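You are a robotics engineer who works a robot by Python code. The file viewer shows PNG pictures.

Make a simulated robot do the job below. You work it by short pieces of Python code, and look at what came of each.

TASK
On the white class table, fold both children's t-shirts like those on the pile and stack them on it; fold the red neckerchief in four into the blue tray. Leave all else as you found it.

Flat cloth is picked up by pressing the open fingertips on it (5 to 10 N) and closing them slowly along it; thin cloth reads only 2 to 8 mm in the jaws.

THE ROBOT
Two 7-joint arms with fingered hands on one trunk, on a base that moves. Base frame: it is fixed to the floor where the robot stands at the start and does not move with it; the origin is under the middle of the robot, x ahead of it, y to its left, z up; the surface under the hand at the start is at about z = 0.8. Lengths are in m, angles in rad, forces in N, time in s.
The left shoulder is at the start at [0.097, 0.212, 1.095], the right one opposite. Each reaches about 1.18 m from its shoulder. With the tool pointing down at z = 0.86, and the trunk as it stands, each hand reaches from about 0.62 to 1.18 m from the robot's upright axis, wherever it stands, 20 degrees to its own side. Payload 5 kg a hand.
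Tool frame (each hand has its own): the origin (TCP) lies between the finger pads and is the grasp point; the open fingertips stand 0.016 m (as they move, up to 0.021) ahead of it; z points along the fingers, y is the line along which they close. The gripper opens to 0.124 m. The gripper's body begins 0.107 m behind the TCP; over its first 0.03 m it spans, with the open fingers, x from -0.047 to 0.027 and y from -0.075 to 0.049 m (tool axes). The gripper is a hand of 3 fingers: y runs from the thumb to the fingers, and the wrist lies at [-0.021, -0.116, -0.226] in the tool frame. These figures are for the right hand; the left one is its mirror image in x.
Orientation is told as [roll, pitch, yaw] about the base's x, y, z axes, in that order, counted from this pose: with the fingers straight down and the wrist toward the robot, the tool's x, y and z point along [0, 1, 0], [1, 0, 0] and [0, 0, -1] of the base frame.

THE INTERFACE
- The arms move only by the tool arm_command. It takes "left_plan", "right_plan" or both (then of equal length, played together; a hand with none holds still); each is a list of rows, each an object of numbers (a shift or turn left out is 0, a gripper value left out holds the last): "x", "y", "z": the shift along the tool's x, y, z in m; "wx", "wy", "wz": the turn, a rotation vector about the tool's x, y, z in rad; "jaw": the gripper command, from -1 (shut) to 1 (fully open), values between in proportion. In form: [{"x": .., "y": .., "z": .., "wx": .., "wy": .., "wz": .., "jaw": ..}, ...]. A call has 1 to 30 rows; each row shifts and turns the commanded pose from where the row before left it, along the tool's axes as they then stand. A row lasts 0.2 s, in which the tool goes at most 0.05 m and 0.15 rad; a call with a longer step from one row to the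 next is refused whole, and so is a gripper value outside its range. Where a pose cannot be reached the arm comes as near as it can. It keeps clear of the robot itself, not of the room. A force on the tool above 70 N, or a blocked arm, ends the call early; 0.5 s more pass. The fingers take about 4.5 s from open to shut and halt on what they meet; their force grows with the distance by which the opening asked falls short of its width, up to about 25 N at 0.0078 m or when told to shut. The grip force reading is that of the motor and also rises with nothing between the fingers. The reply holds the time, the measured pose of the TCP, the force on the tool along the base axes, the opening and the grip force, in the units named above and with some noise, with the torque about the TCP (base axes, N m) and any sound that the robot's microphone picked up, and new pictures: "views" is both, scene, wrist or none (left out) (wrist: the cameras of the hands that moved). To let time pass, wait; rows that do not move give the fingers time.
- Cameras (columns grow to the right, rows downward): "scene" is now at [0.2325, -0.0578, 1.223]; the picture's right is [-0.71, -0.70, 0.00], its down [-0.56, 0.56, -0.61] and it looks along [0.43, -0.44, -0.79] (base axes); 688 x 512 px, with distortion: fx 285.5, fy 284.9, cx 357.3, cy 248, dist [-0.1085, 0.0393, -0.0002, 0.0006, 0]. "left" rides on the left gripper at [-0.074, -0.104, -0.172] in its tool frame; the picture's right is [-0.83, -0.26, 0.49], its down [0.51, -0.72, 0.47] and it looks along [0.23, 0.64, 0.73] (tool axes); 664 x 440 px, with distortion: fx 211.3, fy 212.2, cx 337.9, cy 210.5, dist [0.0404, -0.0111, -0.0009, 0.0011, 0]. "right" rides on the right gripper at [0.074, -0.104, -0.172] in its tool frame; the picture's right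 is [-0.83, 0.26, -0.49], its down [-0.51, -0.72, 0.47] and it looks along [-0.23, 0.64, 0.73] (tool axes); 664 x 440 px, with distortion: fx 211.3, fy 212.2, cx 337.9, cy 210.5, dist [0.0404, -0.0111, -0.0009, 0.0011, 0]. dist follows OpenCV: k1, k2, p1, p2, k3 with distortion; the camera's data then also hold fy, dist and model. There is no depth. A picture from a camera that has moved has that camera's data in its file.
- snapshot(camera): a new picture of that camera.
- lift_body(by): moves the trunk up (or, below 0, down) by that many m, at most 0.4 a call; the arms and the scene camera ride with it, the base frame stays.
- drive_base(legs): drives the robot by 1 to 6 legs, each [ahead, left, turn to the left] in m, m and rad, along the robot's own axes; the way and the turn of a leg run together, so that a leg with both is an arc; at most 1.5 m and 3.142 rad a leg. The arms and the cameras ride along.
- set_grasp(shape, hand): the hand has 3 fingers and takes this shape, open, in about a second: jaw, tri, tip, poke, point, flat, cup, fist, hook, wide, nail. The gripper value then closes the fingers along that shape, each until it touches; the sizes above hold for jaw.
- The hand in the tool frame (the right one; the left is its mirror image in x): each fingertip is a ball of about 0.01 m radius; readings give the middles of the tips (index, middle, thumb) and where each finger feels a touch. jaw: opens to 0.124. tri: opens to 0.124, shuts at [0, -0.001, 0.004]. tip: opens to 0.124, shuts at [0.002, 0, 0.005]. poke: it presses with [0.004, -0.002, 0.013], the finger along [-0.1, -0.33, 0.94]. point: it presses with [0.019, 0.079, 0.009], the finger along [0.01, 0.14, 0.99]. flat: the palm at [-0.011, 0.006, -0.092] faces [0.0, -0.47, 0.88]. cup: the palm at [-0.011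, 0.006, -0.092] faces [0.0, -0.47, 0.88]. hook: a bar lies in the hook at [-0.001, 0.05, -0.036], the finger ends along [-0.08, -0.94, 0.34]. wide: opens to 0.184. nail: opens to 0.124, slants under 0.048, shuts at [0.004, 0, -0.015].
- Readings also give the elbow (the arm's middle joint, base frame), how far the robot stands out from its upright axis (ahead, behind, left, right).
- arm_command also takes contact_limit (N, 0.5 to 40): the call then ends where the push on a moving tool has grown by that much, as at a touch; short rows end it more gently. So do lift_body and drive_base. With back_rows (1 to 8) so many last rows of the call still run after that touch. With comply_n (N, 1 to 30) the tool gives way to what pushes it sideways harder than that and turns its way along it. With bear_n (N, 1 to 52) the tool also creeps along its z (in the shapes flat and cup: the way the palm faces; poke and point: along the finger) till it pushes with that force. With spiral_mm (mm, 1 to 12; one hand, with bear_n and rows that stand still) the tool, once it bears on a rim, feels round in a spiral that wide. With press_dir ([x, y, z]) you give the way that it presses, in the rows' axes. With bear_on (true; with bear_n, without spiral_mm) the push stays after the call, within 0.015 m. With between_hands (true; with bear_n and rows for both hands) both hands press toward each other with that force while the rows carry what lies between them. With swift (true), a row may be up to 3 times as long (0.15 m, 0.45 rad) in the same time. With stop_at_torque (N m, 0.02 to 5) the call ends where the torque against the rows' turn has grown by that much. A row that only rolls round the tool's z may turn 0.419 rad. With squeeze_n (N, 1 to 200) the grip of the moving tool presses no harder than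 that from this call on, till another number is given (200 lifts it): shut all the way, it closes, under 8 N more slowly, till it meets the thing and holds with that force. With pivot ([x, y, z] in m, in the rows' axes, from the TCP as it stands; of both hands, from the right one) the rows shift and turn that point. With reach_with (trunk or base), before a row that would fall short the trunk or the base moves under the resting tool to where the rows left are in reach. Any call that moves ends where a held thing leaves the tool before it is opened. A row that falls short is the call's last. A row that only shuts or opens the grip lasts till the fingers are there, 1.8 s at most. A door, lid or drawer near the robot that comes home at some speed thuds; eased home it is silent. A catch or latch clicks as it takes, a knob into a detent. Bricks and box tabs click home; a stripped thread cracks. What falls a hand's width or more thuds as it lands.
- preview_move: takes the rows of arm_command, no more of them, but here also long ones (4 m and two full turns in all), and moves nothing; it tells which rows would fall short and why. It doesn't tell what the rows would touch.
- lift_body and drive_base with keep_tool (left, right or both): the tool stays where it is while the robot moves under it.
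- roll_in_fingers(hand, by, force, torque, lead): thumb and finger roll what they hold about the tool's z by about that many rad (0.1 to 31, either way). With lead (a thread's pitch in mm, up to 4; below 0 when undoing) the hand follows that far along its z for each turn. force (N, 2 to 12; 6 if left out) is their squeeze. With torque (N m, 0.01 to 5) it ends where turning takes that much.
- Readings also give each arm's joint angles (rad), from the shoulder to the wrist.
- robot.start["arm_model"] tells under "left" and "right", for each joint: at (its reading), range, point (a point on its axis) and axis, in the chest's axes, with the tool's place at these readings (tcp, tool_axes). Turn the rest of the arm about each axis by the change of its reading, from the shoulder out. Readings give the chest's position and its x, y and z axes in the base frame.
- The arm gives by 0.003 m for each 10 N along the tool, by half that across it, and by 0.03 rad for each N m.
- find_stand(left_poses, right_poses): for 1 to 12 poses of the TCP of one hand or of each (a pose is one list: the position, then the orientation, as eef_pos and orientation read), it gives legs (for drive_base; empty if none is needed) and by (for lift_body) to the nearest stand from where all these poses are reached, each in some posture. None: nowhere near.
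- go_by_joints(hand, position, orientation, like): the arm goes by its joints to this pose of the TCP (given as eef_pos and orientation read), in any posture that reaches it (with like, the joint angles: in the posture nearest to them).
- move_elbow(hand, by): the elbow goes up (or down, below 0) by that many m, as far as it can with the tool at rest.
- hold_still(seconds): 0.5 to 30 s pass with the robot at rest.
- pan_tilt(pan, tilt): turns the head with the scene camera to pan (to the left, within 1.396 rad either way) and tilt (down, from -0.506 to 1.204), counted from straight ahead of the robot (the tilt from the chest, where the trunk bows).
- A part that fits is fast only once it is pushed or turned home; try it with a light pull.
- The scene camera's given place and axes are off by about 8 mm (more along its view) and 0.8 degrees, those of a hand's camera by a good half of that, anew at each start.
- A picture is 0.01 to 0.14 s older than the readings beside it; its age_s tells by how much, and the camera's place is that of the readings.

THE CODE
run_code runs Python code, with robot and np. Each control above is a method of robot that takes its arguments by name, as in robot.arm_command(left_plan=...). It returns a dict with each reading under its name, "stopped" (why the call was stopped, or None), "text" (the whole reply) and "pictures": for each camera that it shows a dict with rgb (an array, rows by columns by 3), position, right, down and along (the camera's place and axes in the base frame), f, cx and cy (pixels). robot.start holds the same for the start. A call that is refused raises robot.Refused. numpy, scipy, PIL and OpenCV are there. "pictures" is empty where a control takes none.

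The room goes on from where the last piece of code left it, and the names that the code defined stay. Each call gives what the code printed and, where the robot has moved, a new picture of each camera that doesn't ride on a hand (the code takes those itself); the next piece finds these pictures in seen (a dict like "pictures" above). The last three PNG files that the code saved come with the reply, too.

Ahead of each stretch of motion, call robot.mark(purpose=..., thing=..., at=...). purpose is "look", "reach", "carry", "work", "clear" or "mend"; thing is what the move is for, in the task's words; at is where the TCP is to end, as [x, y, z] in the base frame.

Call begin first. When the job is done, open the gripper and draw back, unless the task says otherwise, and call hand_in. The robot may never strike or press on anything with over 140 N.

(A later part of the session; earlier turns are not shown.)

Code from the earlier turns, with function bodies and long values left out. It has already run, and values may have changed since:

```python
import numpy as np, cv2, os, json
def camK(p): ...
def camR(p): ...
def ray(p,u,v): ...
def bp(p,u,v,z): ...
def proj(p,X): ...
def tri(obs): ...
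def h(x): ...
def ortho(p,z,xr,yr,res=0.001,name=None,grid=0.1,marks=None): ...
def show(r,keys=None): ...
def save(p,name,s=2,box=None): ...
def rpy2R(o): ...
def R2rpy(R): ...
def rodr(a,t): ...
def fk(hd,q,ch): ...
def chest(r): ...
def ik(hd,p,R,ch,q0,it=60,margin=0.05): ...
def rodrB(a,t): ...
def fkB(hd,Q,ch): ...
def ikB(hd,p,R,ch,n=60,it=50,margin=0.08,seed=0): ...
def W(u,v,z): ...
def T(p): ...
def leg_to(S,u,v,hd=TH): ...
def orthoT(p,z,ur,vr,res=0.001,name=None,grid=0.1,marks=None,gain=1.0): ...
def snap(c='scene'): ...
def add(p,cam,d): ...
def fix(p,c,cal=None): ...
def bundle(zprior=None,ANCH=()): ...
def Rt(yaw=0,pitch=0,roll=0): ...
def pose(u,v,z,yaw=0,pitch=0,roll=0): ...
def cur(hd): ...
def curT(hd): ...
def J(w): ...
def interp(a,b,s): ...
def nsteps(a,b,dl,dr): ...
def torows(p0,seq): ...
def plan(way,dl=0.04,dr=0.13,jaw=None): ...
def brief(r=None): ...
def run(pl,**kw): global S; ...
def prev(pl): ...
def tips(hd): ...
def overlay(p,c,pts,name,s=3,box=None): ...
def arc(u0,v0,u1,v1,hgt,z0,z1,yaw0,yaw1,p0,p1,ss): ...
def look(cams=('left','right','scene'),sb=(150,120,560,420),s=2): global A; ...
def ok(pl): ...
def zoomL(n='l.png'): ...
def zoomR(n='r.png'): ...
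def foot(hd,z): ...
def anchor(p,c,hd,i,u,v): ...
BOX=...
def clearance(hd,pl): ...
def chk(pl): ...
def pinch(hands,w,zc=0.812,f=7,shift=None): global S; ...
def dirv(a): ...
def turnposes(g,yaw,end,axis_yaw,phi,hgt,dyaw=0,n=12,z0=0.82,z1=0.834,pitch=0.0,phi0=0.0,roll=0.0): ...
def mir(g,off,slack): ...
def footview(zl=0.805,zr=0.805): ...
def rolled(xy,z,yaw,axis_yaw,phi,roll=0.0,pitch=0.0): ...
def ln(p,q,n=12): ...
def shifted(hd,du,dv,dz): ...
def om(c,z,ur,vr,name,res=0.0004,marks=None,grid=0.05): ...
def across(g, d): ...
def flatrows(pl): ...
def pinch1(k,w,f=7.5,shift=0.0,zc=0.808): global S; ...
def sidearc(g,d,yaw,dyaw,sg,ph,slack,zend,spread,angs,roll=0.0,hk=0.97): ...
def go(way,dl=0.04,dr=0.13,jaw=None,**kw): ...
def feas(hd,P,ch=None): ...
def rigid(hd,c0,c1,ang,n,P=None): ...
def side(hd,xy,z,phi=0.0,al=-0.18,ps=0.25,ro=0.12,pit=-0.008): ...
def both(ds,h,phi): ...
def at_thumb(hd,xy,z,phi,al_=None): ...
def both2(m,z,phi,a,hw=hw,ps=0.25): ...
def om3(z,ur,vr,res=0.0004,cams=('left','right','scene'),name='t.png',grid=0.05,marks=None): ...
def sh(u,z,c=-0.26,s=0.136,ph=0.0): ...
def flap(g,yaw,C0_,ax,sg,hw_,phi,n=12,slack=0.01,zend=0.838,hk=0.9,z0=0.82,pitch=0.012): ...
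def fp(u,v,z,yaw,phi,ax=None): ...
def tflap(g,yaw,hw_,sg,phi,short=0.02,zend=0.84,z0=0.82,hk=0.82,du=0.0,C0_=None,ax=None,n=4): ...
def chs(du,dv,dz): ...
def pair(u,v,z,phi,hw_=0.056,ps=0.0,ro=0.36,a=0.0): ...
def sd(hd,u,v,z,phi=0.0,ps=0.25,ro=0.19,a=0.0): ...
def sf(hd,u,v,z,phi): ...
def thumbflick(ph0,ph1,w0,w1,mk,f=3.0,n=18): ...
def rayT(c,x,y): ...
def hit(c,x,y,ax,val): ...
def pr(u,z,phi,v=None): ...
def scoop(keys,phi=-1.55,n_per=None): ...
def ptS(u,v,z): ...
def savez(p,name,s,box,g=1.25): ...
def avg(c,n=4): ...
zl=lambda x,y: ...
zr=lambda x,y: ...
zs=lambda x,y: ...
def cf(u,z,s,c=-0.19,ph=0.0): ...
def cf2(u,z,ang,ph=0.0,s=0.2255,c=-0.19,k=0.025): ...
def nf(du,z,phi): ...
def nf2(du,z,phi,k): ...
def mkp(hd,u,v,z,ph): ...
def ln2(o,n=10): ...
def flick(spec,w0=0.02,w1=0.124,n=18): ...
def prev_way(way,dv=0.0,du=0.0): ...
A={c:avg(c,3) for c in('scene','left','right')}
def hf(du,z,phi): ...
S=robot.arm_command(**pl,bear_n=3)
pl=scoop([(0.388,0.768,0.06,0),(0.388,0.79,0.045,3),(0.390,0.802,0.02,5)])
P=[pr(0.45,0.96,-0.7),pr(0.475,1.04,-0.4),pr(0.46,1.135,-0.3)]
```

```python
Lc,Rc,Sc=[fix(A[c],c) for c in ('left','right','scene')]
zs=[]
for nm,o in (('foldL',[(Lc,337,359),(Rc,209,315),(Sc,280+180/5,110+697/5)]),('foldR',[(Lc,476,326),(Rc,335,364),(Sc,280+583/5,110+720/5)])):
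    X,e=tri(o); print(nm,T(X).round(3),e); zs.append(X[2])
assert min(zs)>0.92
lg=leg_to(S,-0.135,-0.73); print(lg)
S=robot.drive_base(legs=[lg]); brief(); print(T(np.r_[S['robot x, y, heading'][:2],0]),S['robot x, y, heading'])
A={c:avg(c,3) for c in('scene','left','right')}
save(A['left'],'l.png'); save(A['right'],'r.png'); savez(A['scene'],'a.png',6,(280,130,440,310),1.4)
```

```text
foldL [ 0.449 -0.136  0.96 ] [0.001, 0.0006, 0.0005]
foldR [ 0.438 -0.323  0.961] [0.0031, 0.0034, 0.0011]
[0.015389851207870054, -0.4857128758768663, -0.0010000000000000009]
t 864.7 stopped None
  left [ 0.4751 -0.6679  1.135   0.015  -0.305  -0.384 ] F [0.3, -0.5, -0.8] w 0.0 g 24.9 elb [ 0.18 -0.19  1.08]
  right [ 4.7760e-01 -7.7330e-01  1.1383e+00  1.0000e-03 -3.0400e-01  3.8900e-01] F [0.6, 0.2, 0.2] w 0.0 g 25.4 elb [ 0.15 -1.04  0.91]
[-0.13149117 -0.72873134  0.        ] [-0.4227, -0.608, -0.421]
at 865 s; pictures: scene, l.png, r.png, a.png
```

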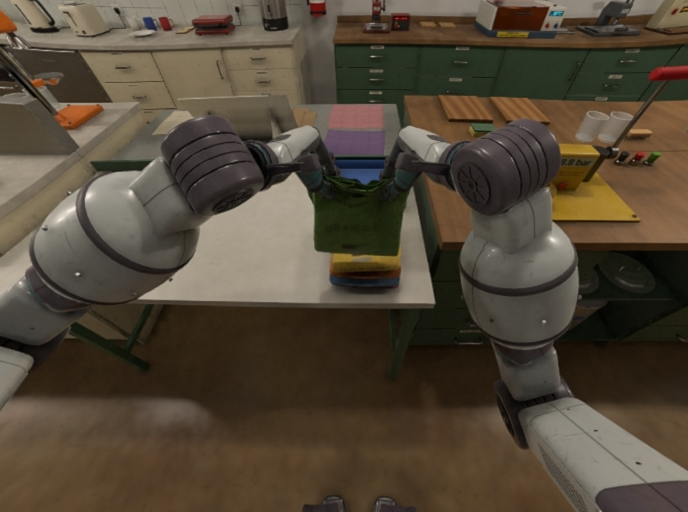

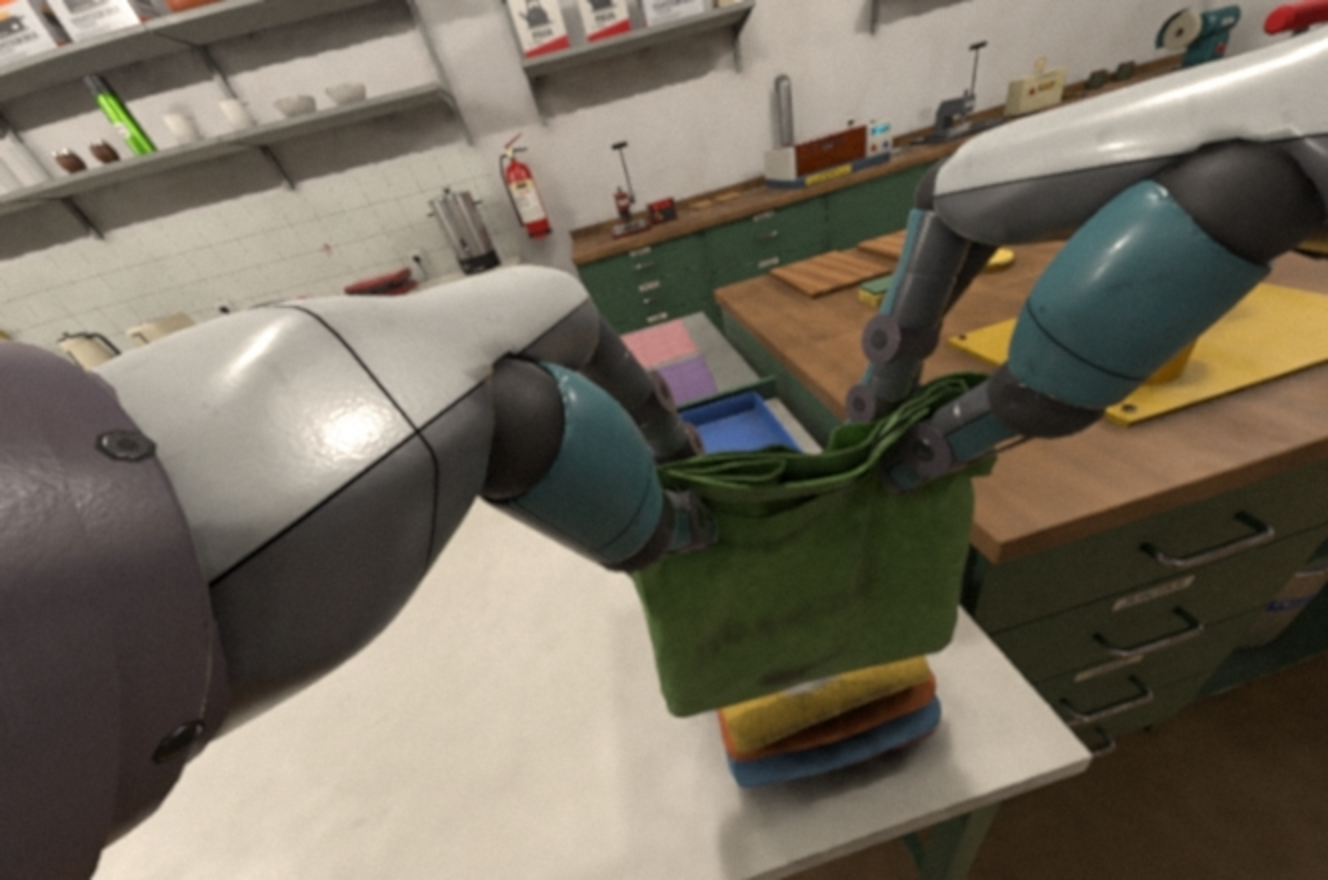

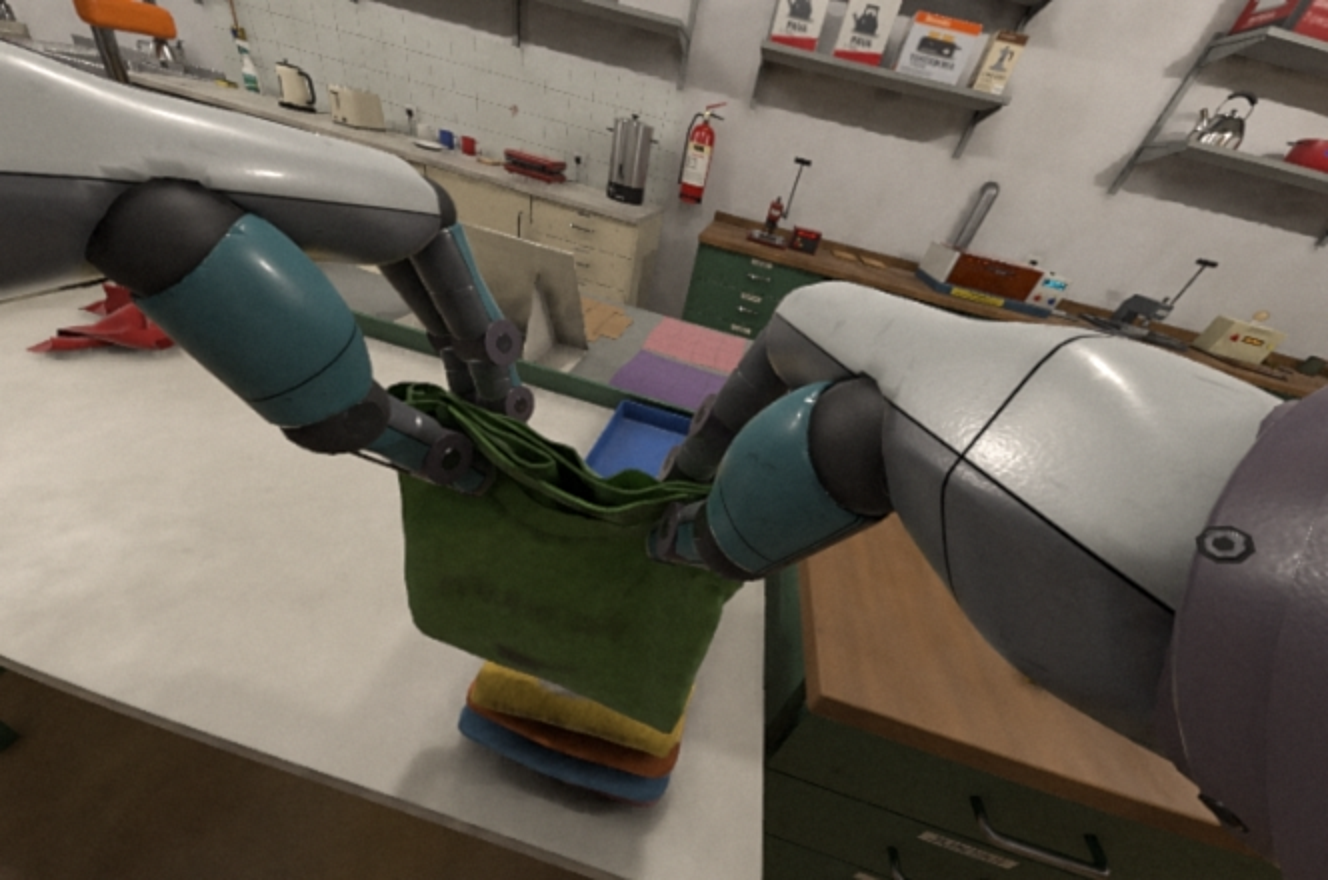

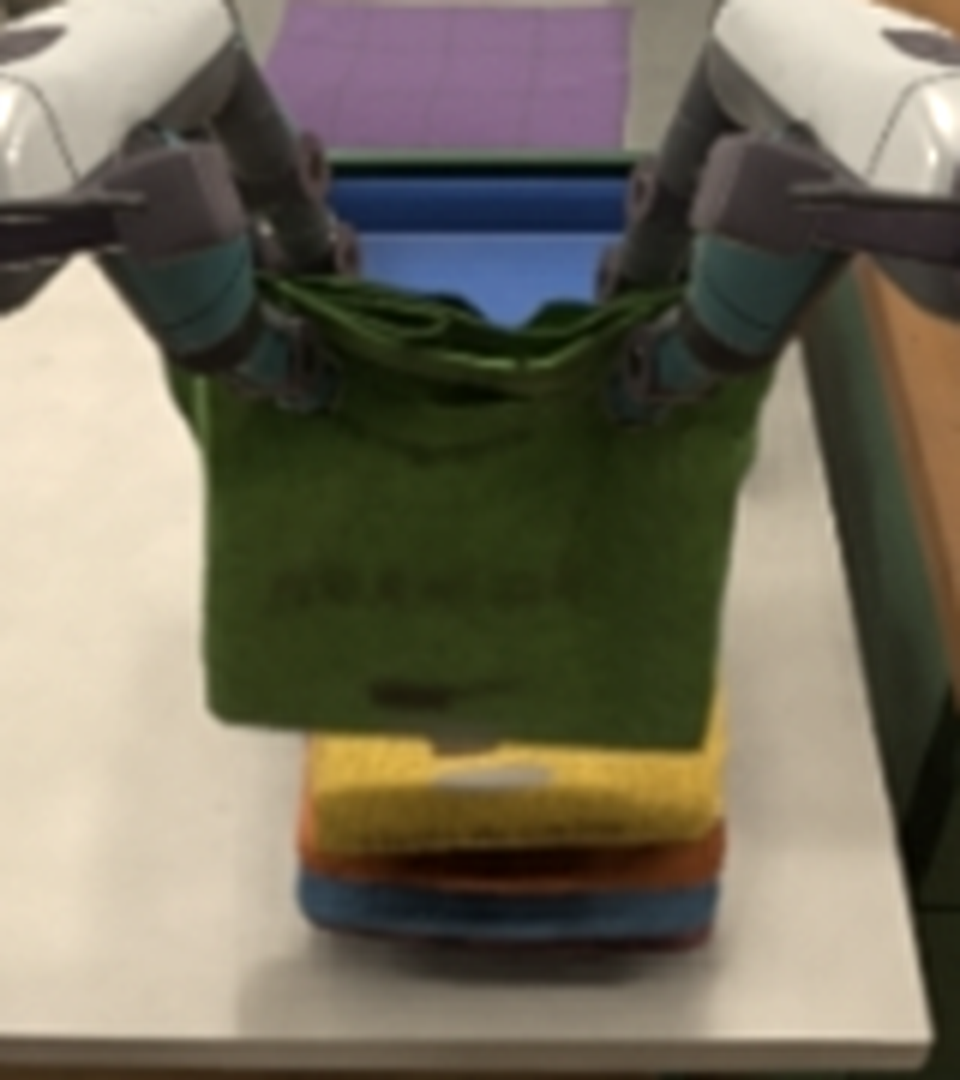

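```python
Lc,Rc,Sc=[fix(A[c],c) for c in ('left','right','scene')]
zs_=lambda x,y:(Sc,280+x/6,130+y/6)
for nm,o in (('yelL',[(Lc,371,378),(Rc,236,350),zs_(325,850)]),('yelR',[(Lc,465,340),(Rc,334,377),zs_(715,835)]),('spot',[(Lc,403,343),(Rc,280,345),zs_(495,775)]),('blueL',[(Lc,370,391),(Rc,230,364),zs_(305,915)]),('blueR',[(Lc,470,358),(Rc,331,398),zs_(715,925)]),('foldL',[(Lc,337,357),(Rc,210,315),zs_(215,718)]),('foldR',[(Lc,475,325),(Rc,335,365),zs_(700,748)])):
    X,e=tri(o); print(nm,T(X).round(3),e)
```

```text
yelL [ 0.467 -0.655  0.873] [0.0024, 0.002, 0.0012]
yelR [ 0.479 -0.82   0.869] [0.0037, 0.001, 0.0031]
spot [ 0.486 -0.722  0.9  ] [0.0047, 0.0012, 0.0057]
blueL [ 0.464 -0.645  0.828] [0.0006, 0.0004, 0.0004]
blueR [ 0.471 -0.827  0.814] [0.001, 0.0004, 0.0008]
foldL [ 0.468 -0.619  0.958] [0.0002, 0.0004, 0.0006]
foldR [ 0.457 -0.807  0.959] [0.0021, 0.0025, 0.0013]
at 865 s; pictures: none, as the robot has not moved
```

```python
path=[(0.48,1.10,-0.15,-0.742),(0.494,1.072,0.1,-0.743),(0.543,1.055,0.32,-0.742),(0.588,1.027,0.52,-0.741),(0.626,0.988,0.7,-0.739),(0.651,0.952,0.82,-0.738)]
P=[pr(*p) for p in path]
go({'left':[p[0] for p in P],'right':[p[1] for p in P]},dl=0.016,dr=0.08)
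look(['left','right']); om3(0.905,(0.40,0.78),(-0.88,-0.59),0.0005,cams=('scene',))
```

```text
reach True {'left': (0.104, 'palm', 'pile', 21), 'right': (0.107, 'palm', 'pile', 21)}
t 870.8 stopped None
  left [ 0.6516 -0.685   0.9516  0.      0.817  -0.377 ] F [0.3, -0.2, -0.4] w 0.0 g 24.7 elb [ 0.32 -0.39  1.11]
  right [ 0.6512 -0.79    0.9537  0.001   0.819   0.379 ] F [0.7, 1.0, 0.2] w 0.0 g 24.7 elb [ 0.32 -1.06  1.09]
at 871 s; pictures: scene, l.png, r.png, t.png
```

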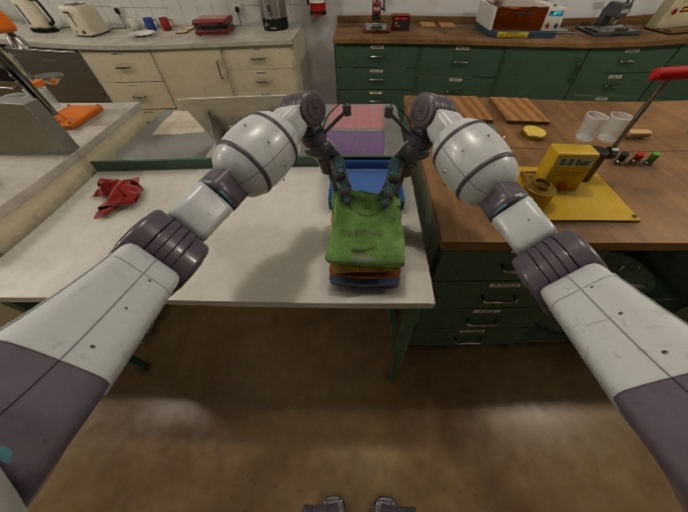

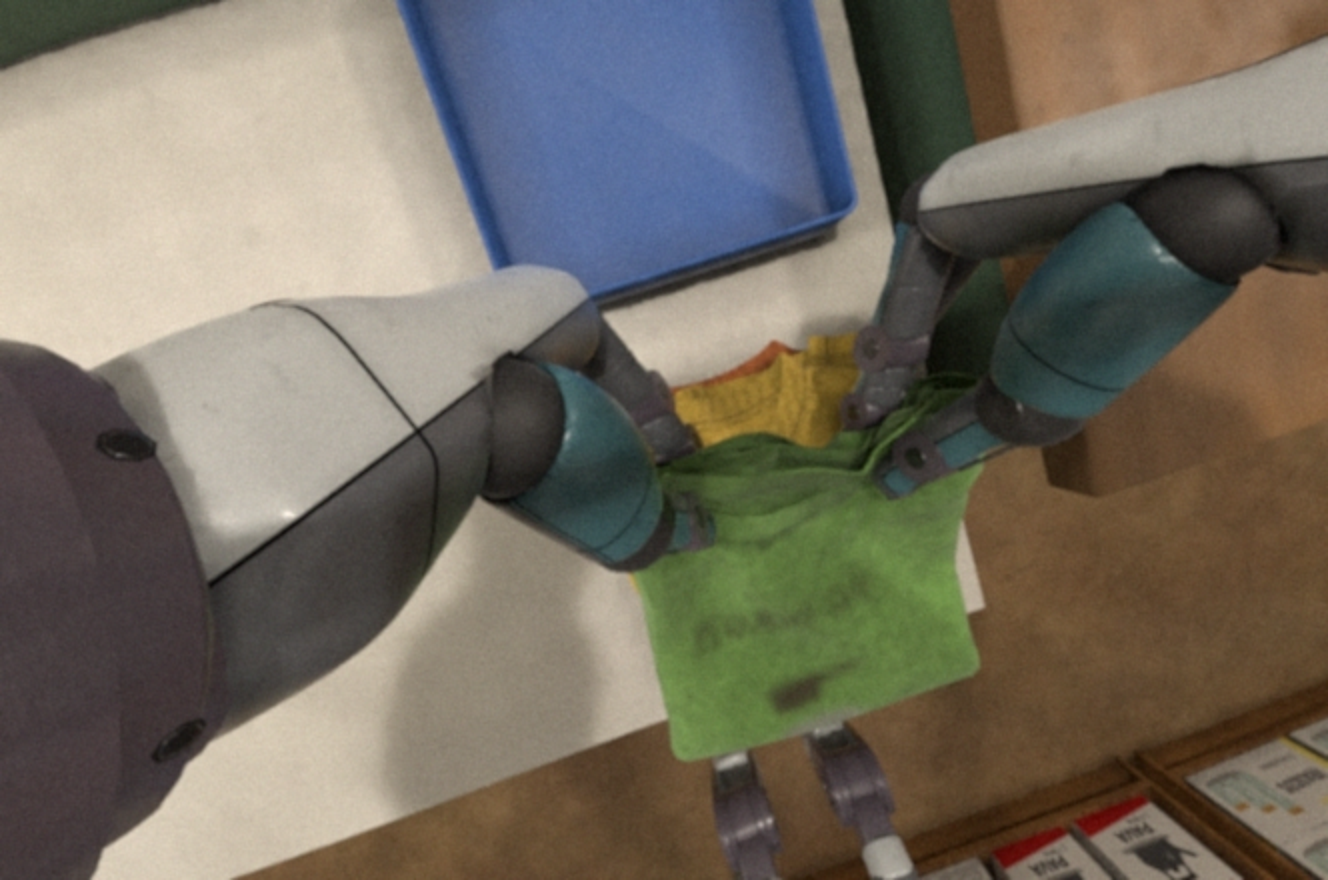

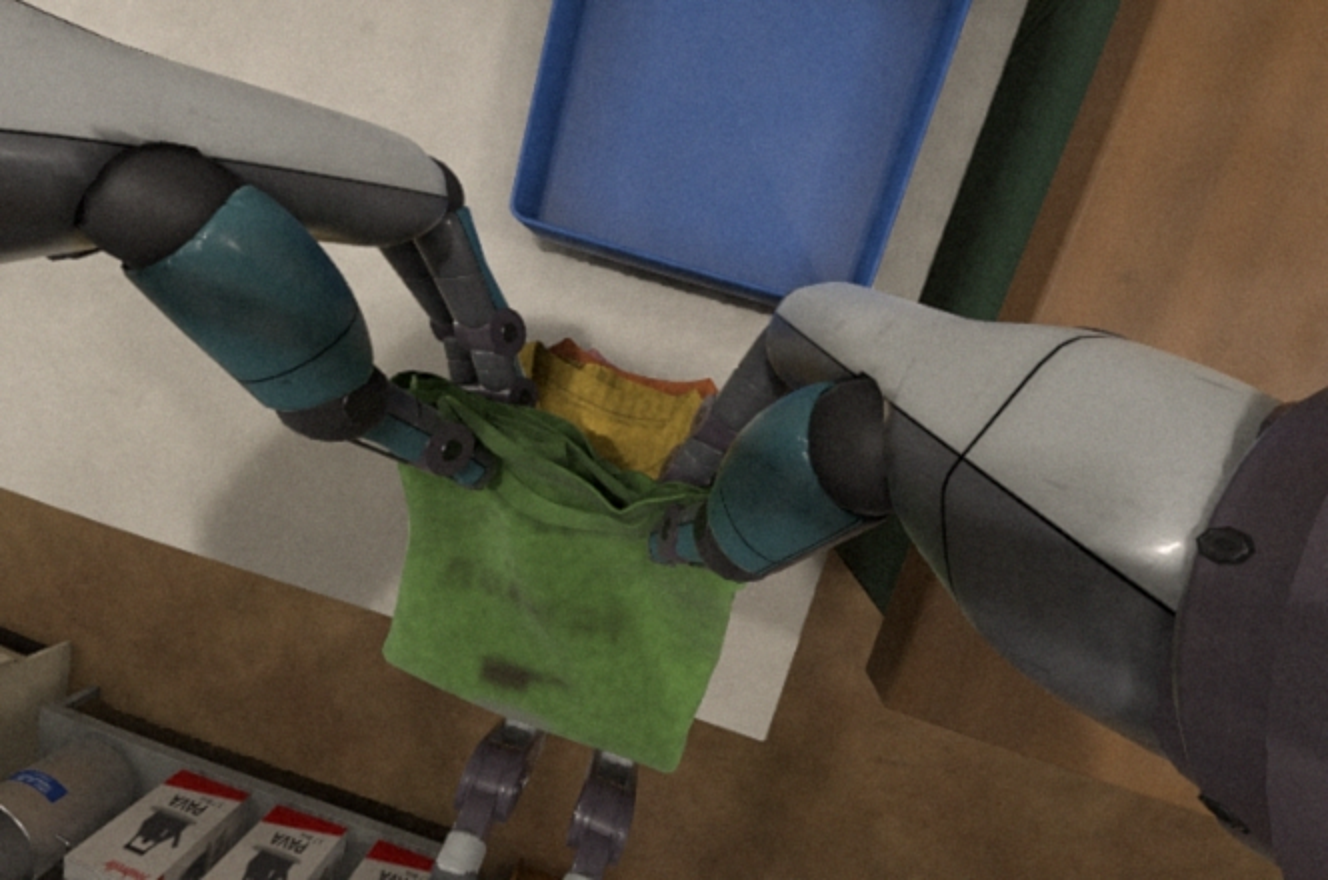

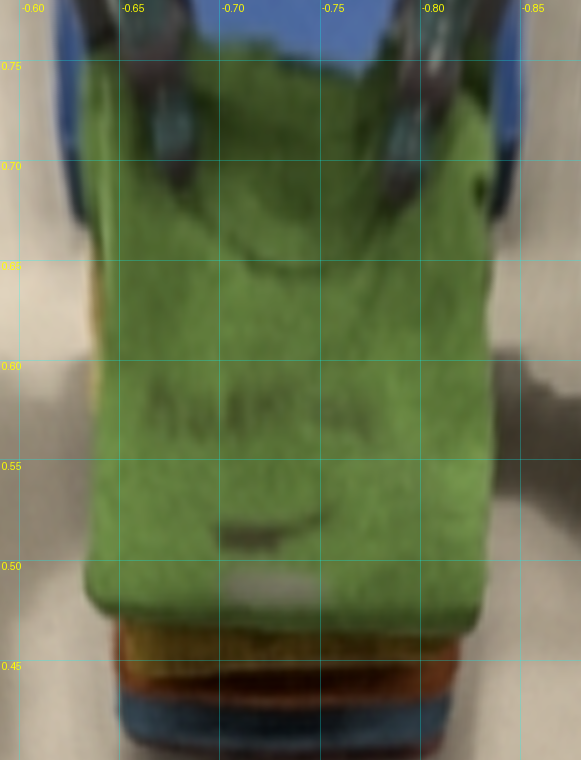

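```python
VC=-0.738
P=[pr(0.658,0.927,0.92)]
go({'left':[p[0] for p in P],'right':[p[1] for p in P]},dl=0.009,dr=0.06)
robot.mark(purpose='clear',thing='green t-shirt',at=[float(x) for x in W(0.72,-0.66,1.03)])
rows=[{'y':-0.0035,'jaw':J(0.012+0.007*(i+1))} for i in range(4)]+[{}]*2
S=robot.arm_command(left_plan=rows,right_plan=rows); brief()
assert min(S['left_gripper_width'],S['right_gripper_width'])>0.028
P=[pr(0.681,0.939,0.92),pr(0.721,0.945,0.9),pr(0.741,0.972,0.8),pair(0.725,VC,1.03,0.45,0.075,0.0,0.3)]
go({'left':[p[0] for p in P],'right':[p[1] for p in P]},dl=[0.009,0.012,0.018,0.025],dr=0.1)
A={c:avg(c,3) for c in('scene','left','right')}
save(A['left'],'l.png'); save(A['right'],'r.png'); om3(0.91,(0.40,0.78),(-0.88,-0.59),0.0005)
```

```text
reach True {'left': (0.073, 'palm', 'pile', 2), 'right': (0.076, 'palm', 'pile', 2)}
t 873.6 stopped None
  left [ 0.6575 -0.6863  0.9271  0.005   0.921  -0.38  ] F [0.9, -0.4, 0.0] w 0.0 g 24.9 elb [ 0.34 -0.42  1.12]
  right [ 0.6575 -0.7896  0.9317  0.003   0.923   0.38  ] F [0.7, 0.2, 0.5] w 0.0 g 25.5 elb [ 0.33 -1.03  1.1 ]
t 875.4 stopped None
  left [ 0.6491 -0.6865  0.9384  0.003   0.921  -0.38  ] F [0.5, 0.1, -0.4] w 0.0376 g 0.1 elb [ 0.33 -0.41  1.12]
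  right [ 0.6493 -0.7896  0.9425  0.003   0.925   0.381 ] F [0.8, 0.5, 0.4] w 0.0384 g 0.0 elb [ 0.33 -1.04  1.1 ]
reach True {'left': (0.084, 'palm', 'pile', 0), 'right': (0.088, 'palm', 'pile', 0)}
t 879.4 stopped None
  left [ 0.7248 -0.6629  1.0296 -0.002   0.45   -0.307 ] F [0.3, 0.0, -0.6] w 0.0388 g 0.1 elb [ 0.34 -0.36  1.16]
  right [ 0.724  -0.8136  1.033  -0.007   0.447   0.297 ] F [0.7, 0.3, 0.4] w 0.0395 g 0.0 elb [ 0.33 -1.1   1.14]
at 879 s; pictures: scene, l.png, r.png, t.png
```

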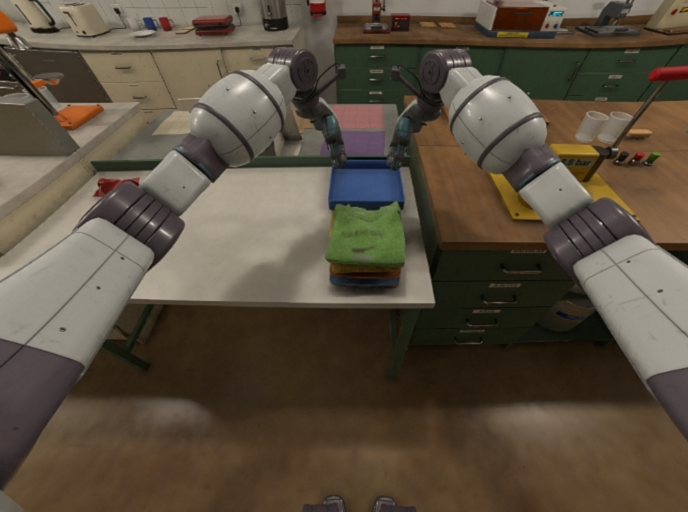

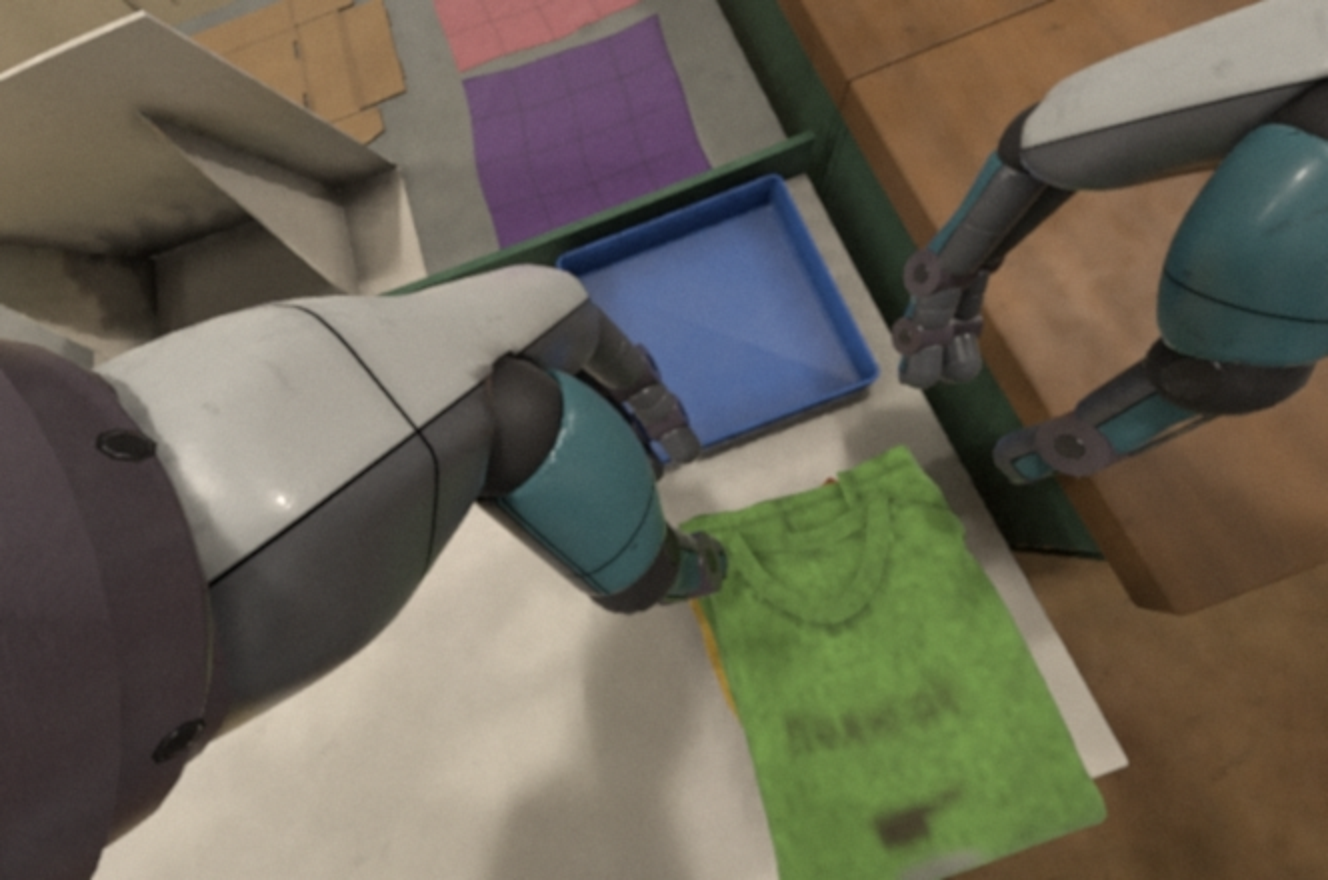

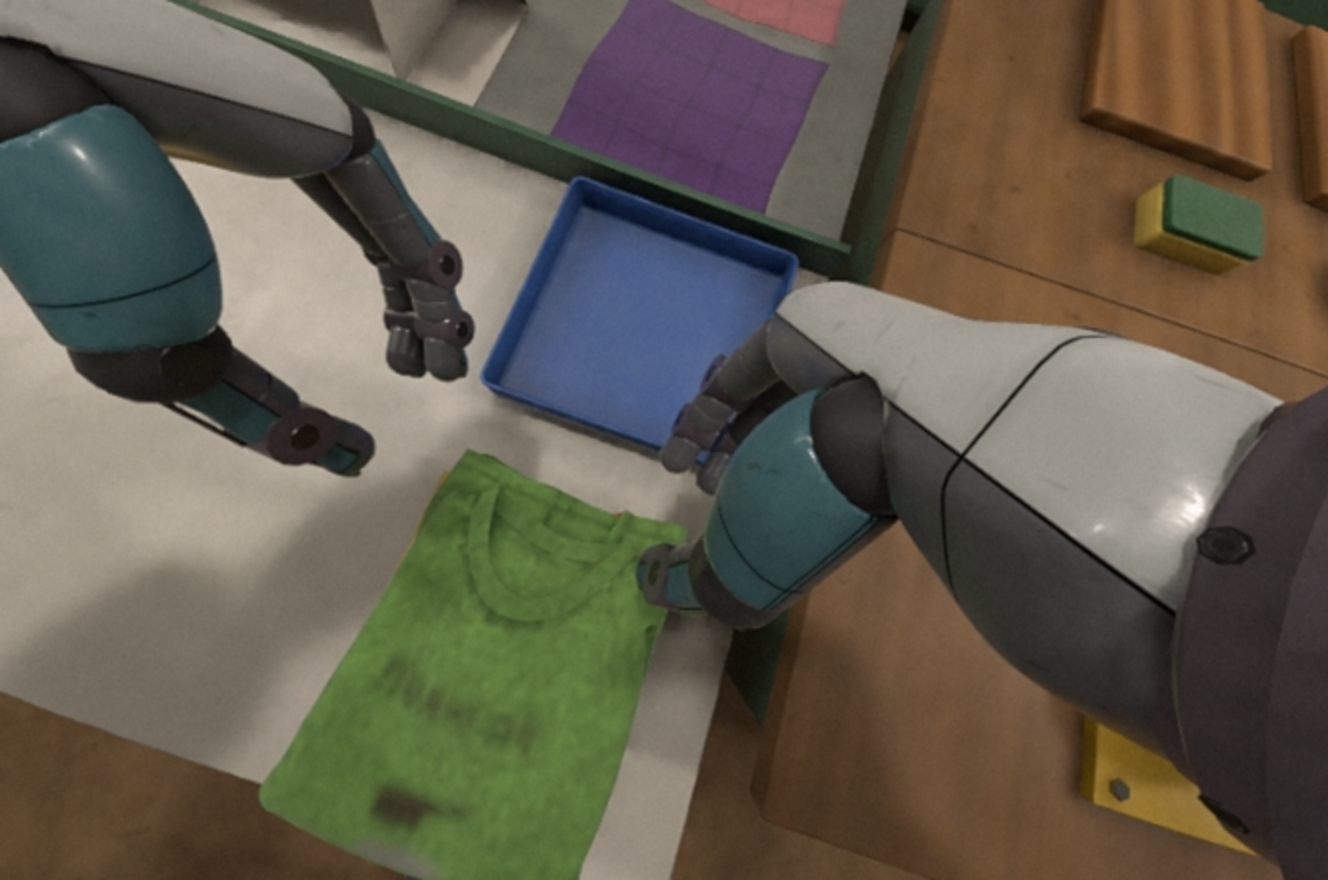

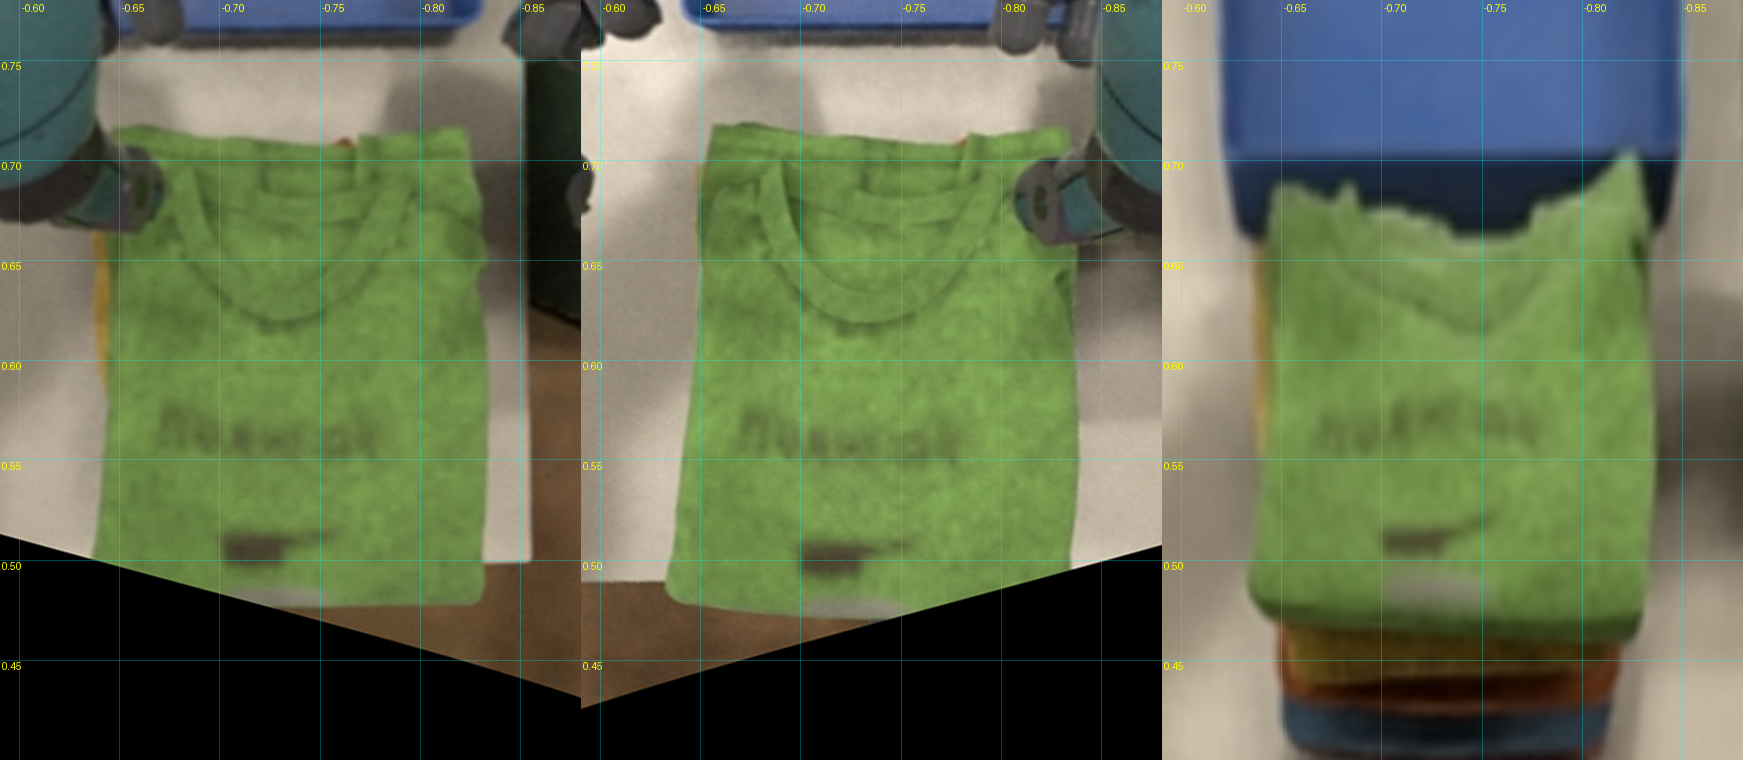

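```python
BOX[2]=((0.45,0.72),(-0.85,-0.62),0.93,'pile')
Lc,Rc,Sc=[fix(A[c],c) for c in ('left','right','scene')]
savez(A['scene'],'a.png',10,(318,150,418,225),1.4)
for nm,o in (('farL',[(Lc,279,130),(Rc,289,89)]),('farR',[(Lc,390,87),(Rc,398,127)])):
    X,e=tri(o); print(nm,T(X).round(3),e)
for z in (0.84,0.85,0.86):
    print(z,hit(Rc,241,189,2,z),hit(Lc,438,188,2,z))
om3(0.85,(0.72,1.08),(-0.90,-0.56),0.0006)
```

```text
farL [ 1.038 -0.605  0.823] [0.0023, 0.0023]
farR [ 1.026 -0.862  0.843] [0.0029, 0.0029]
0.84 [ 0.786 -0.611  0.84 ] [ 0.784 -0.86   0.84 ]
0.85 [ 0.784 -0.616  0.85 ] [ 0.782 -0.855  0.85 ]
0.86 [ 0.782 -0.62   0.86 ] [ 0.78 -0.85  0.86]
at 879 s; pictures: a.png, t.png
```

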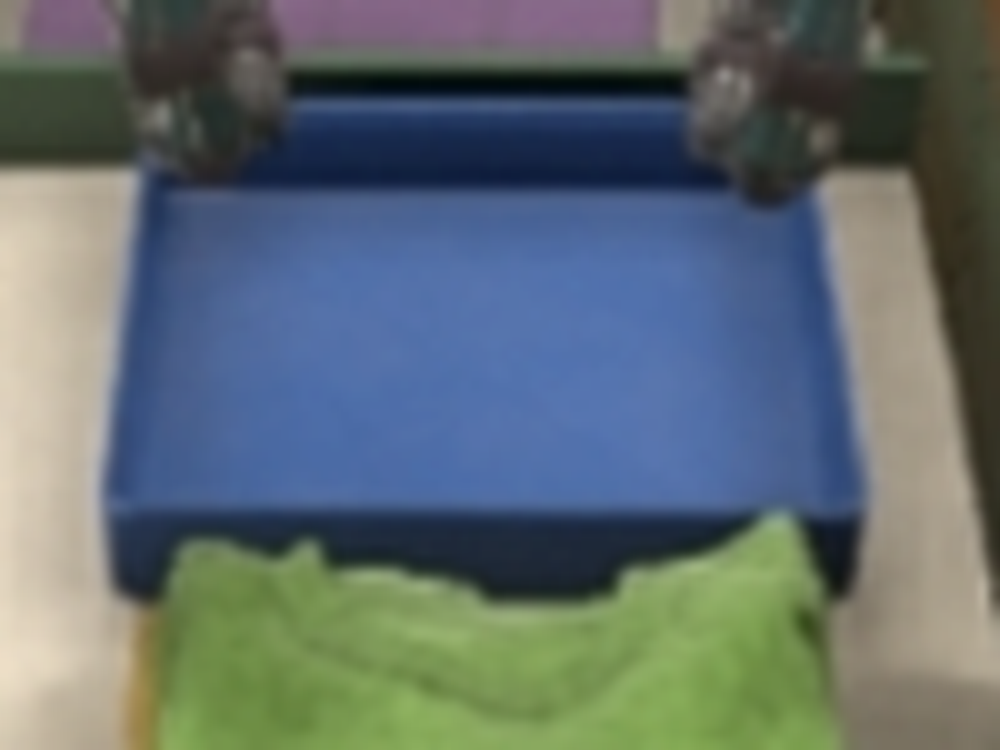

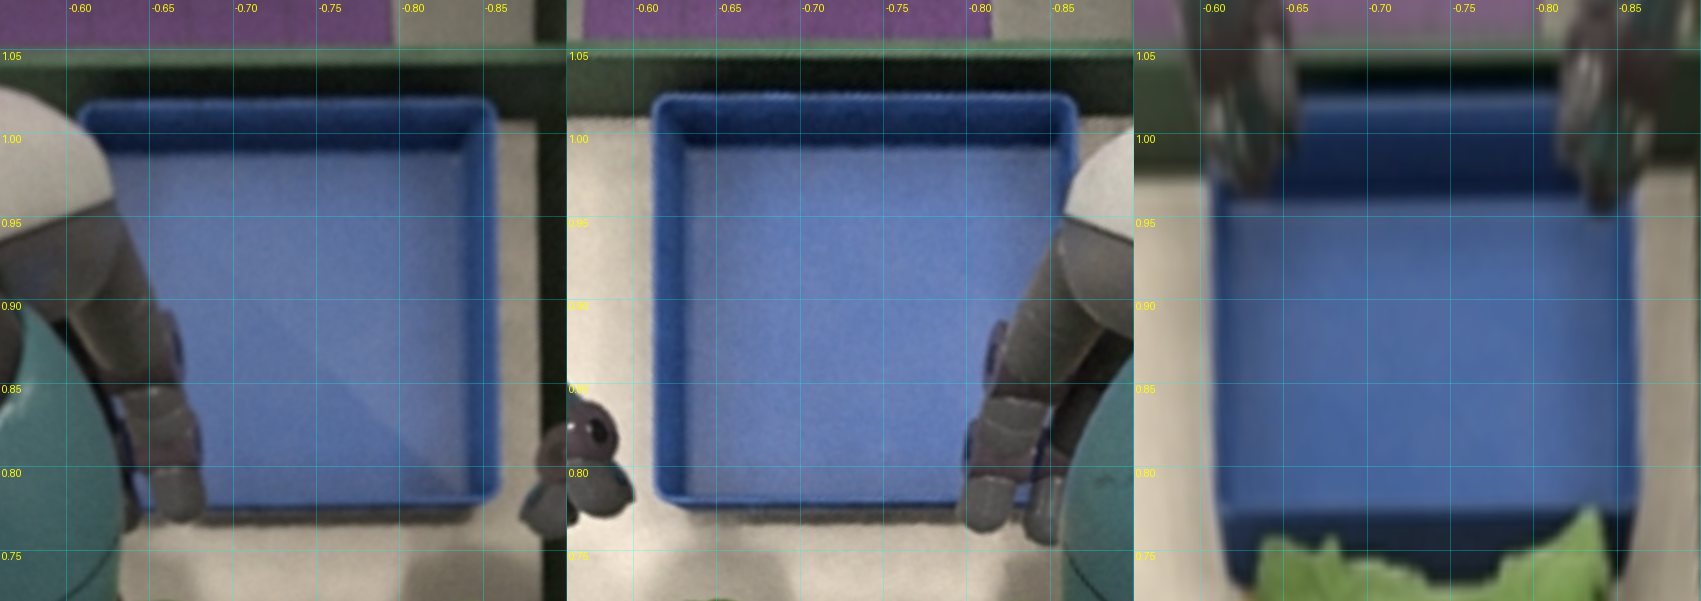

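```python
robot.mark(purpose='reach',thing='red neckerchief',at=[float(x) for x in W(0.8,0.25,0.92)])
lg=leg_to(S,0.04,-0.07); print(lg)
S=robot.drive_base(legs=[lg]); brief(); print(T(np.r_[S['robot x, y, heading'][:2],0]),S['robot x, y, heading'])
A={c:avg(c,4) for c in('scene','left','right')}
save(A['left'],'l.png'); save(A['right'],'r.png'); savez(A['scene'],'a.png',9,(200,170,340,290),1.5)
```

```text
[0.17411654246022518, 0.6578184188611987, -0.008000000000000007]
t 885.5 stopped None
  left [ 0.899  -0.0183  1.0297 -0.018   0.45   -0.309 ] F [0.5, -0.1, -0.1] w 0.0388 g 0.1 elb [0.52 0.29 1.16]
  right [ 0.8956 -0.169   1.0334 -0.023   0.446   0.295 ] F [0.5, 0.5, 0.3] w 0.0395 g 0.0 elb [ 0.5  -0.45  1.15]
[ 0.04037298 -0.07071437  0.        ] [0.0073, -0.0811, -0.436]
at 885 s; pictures: scene, l.png, r.png, a.png
```

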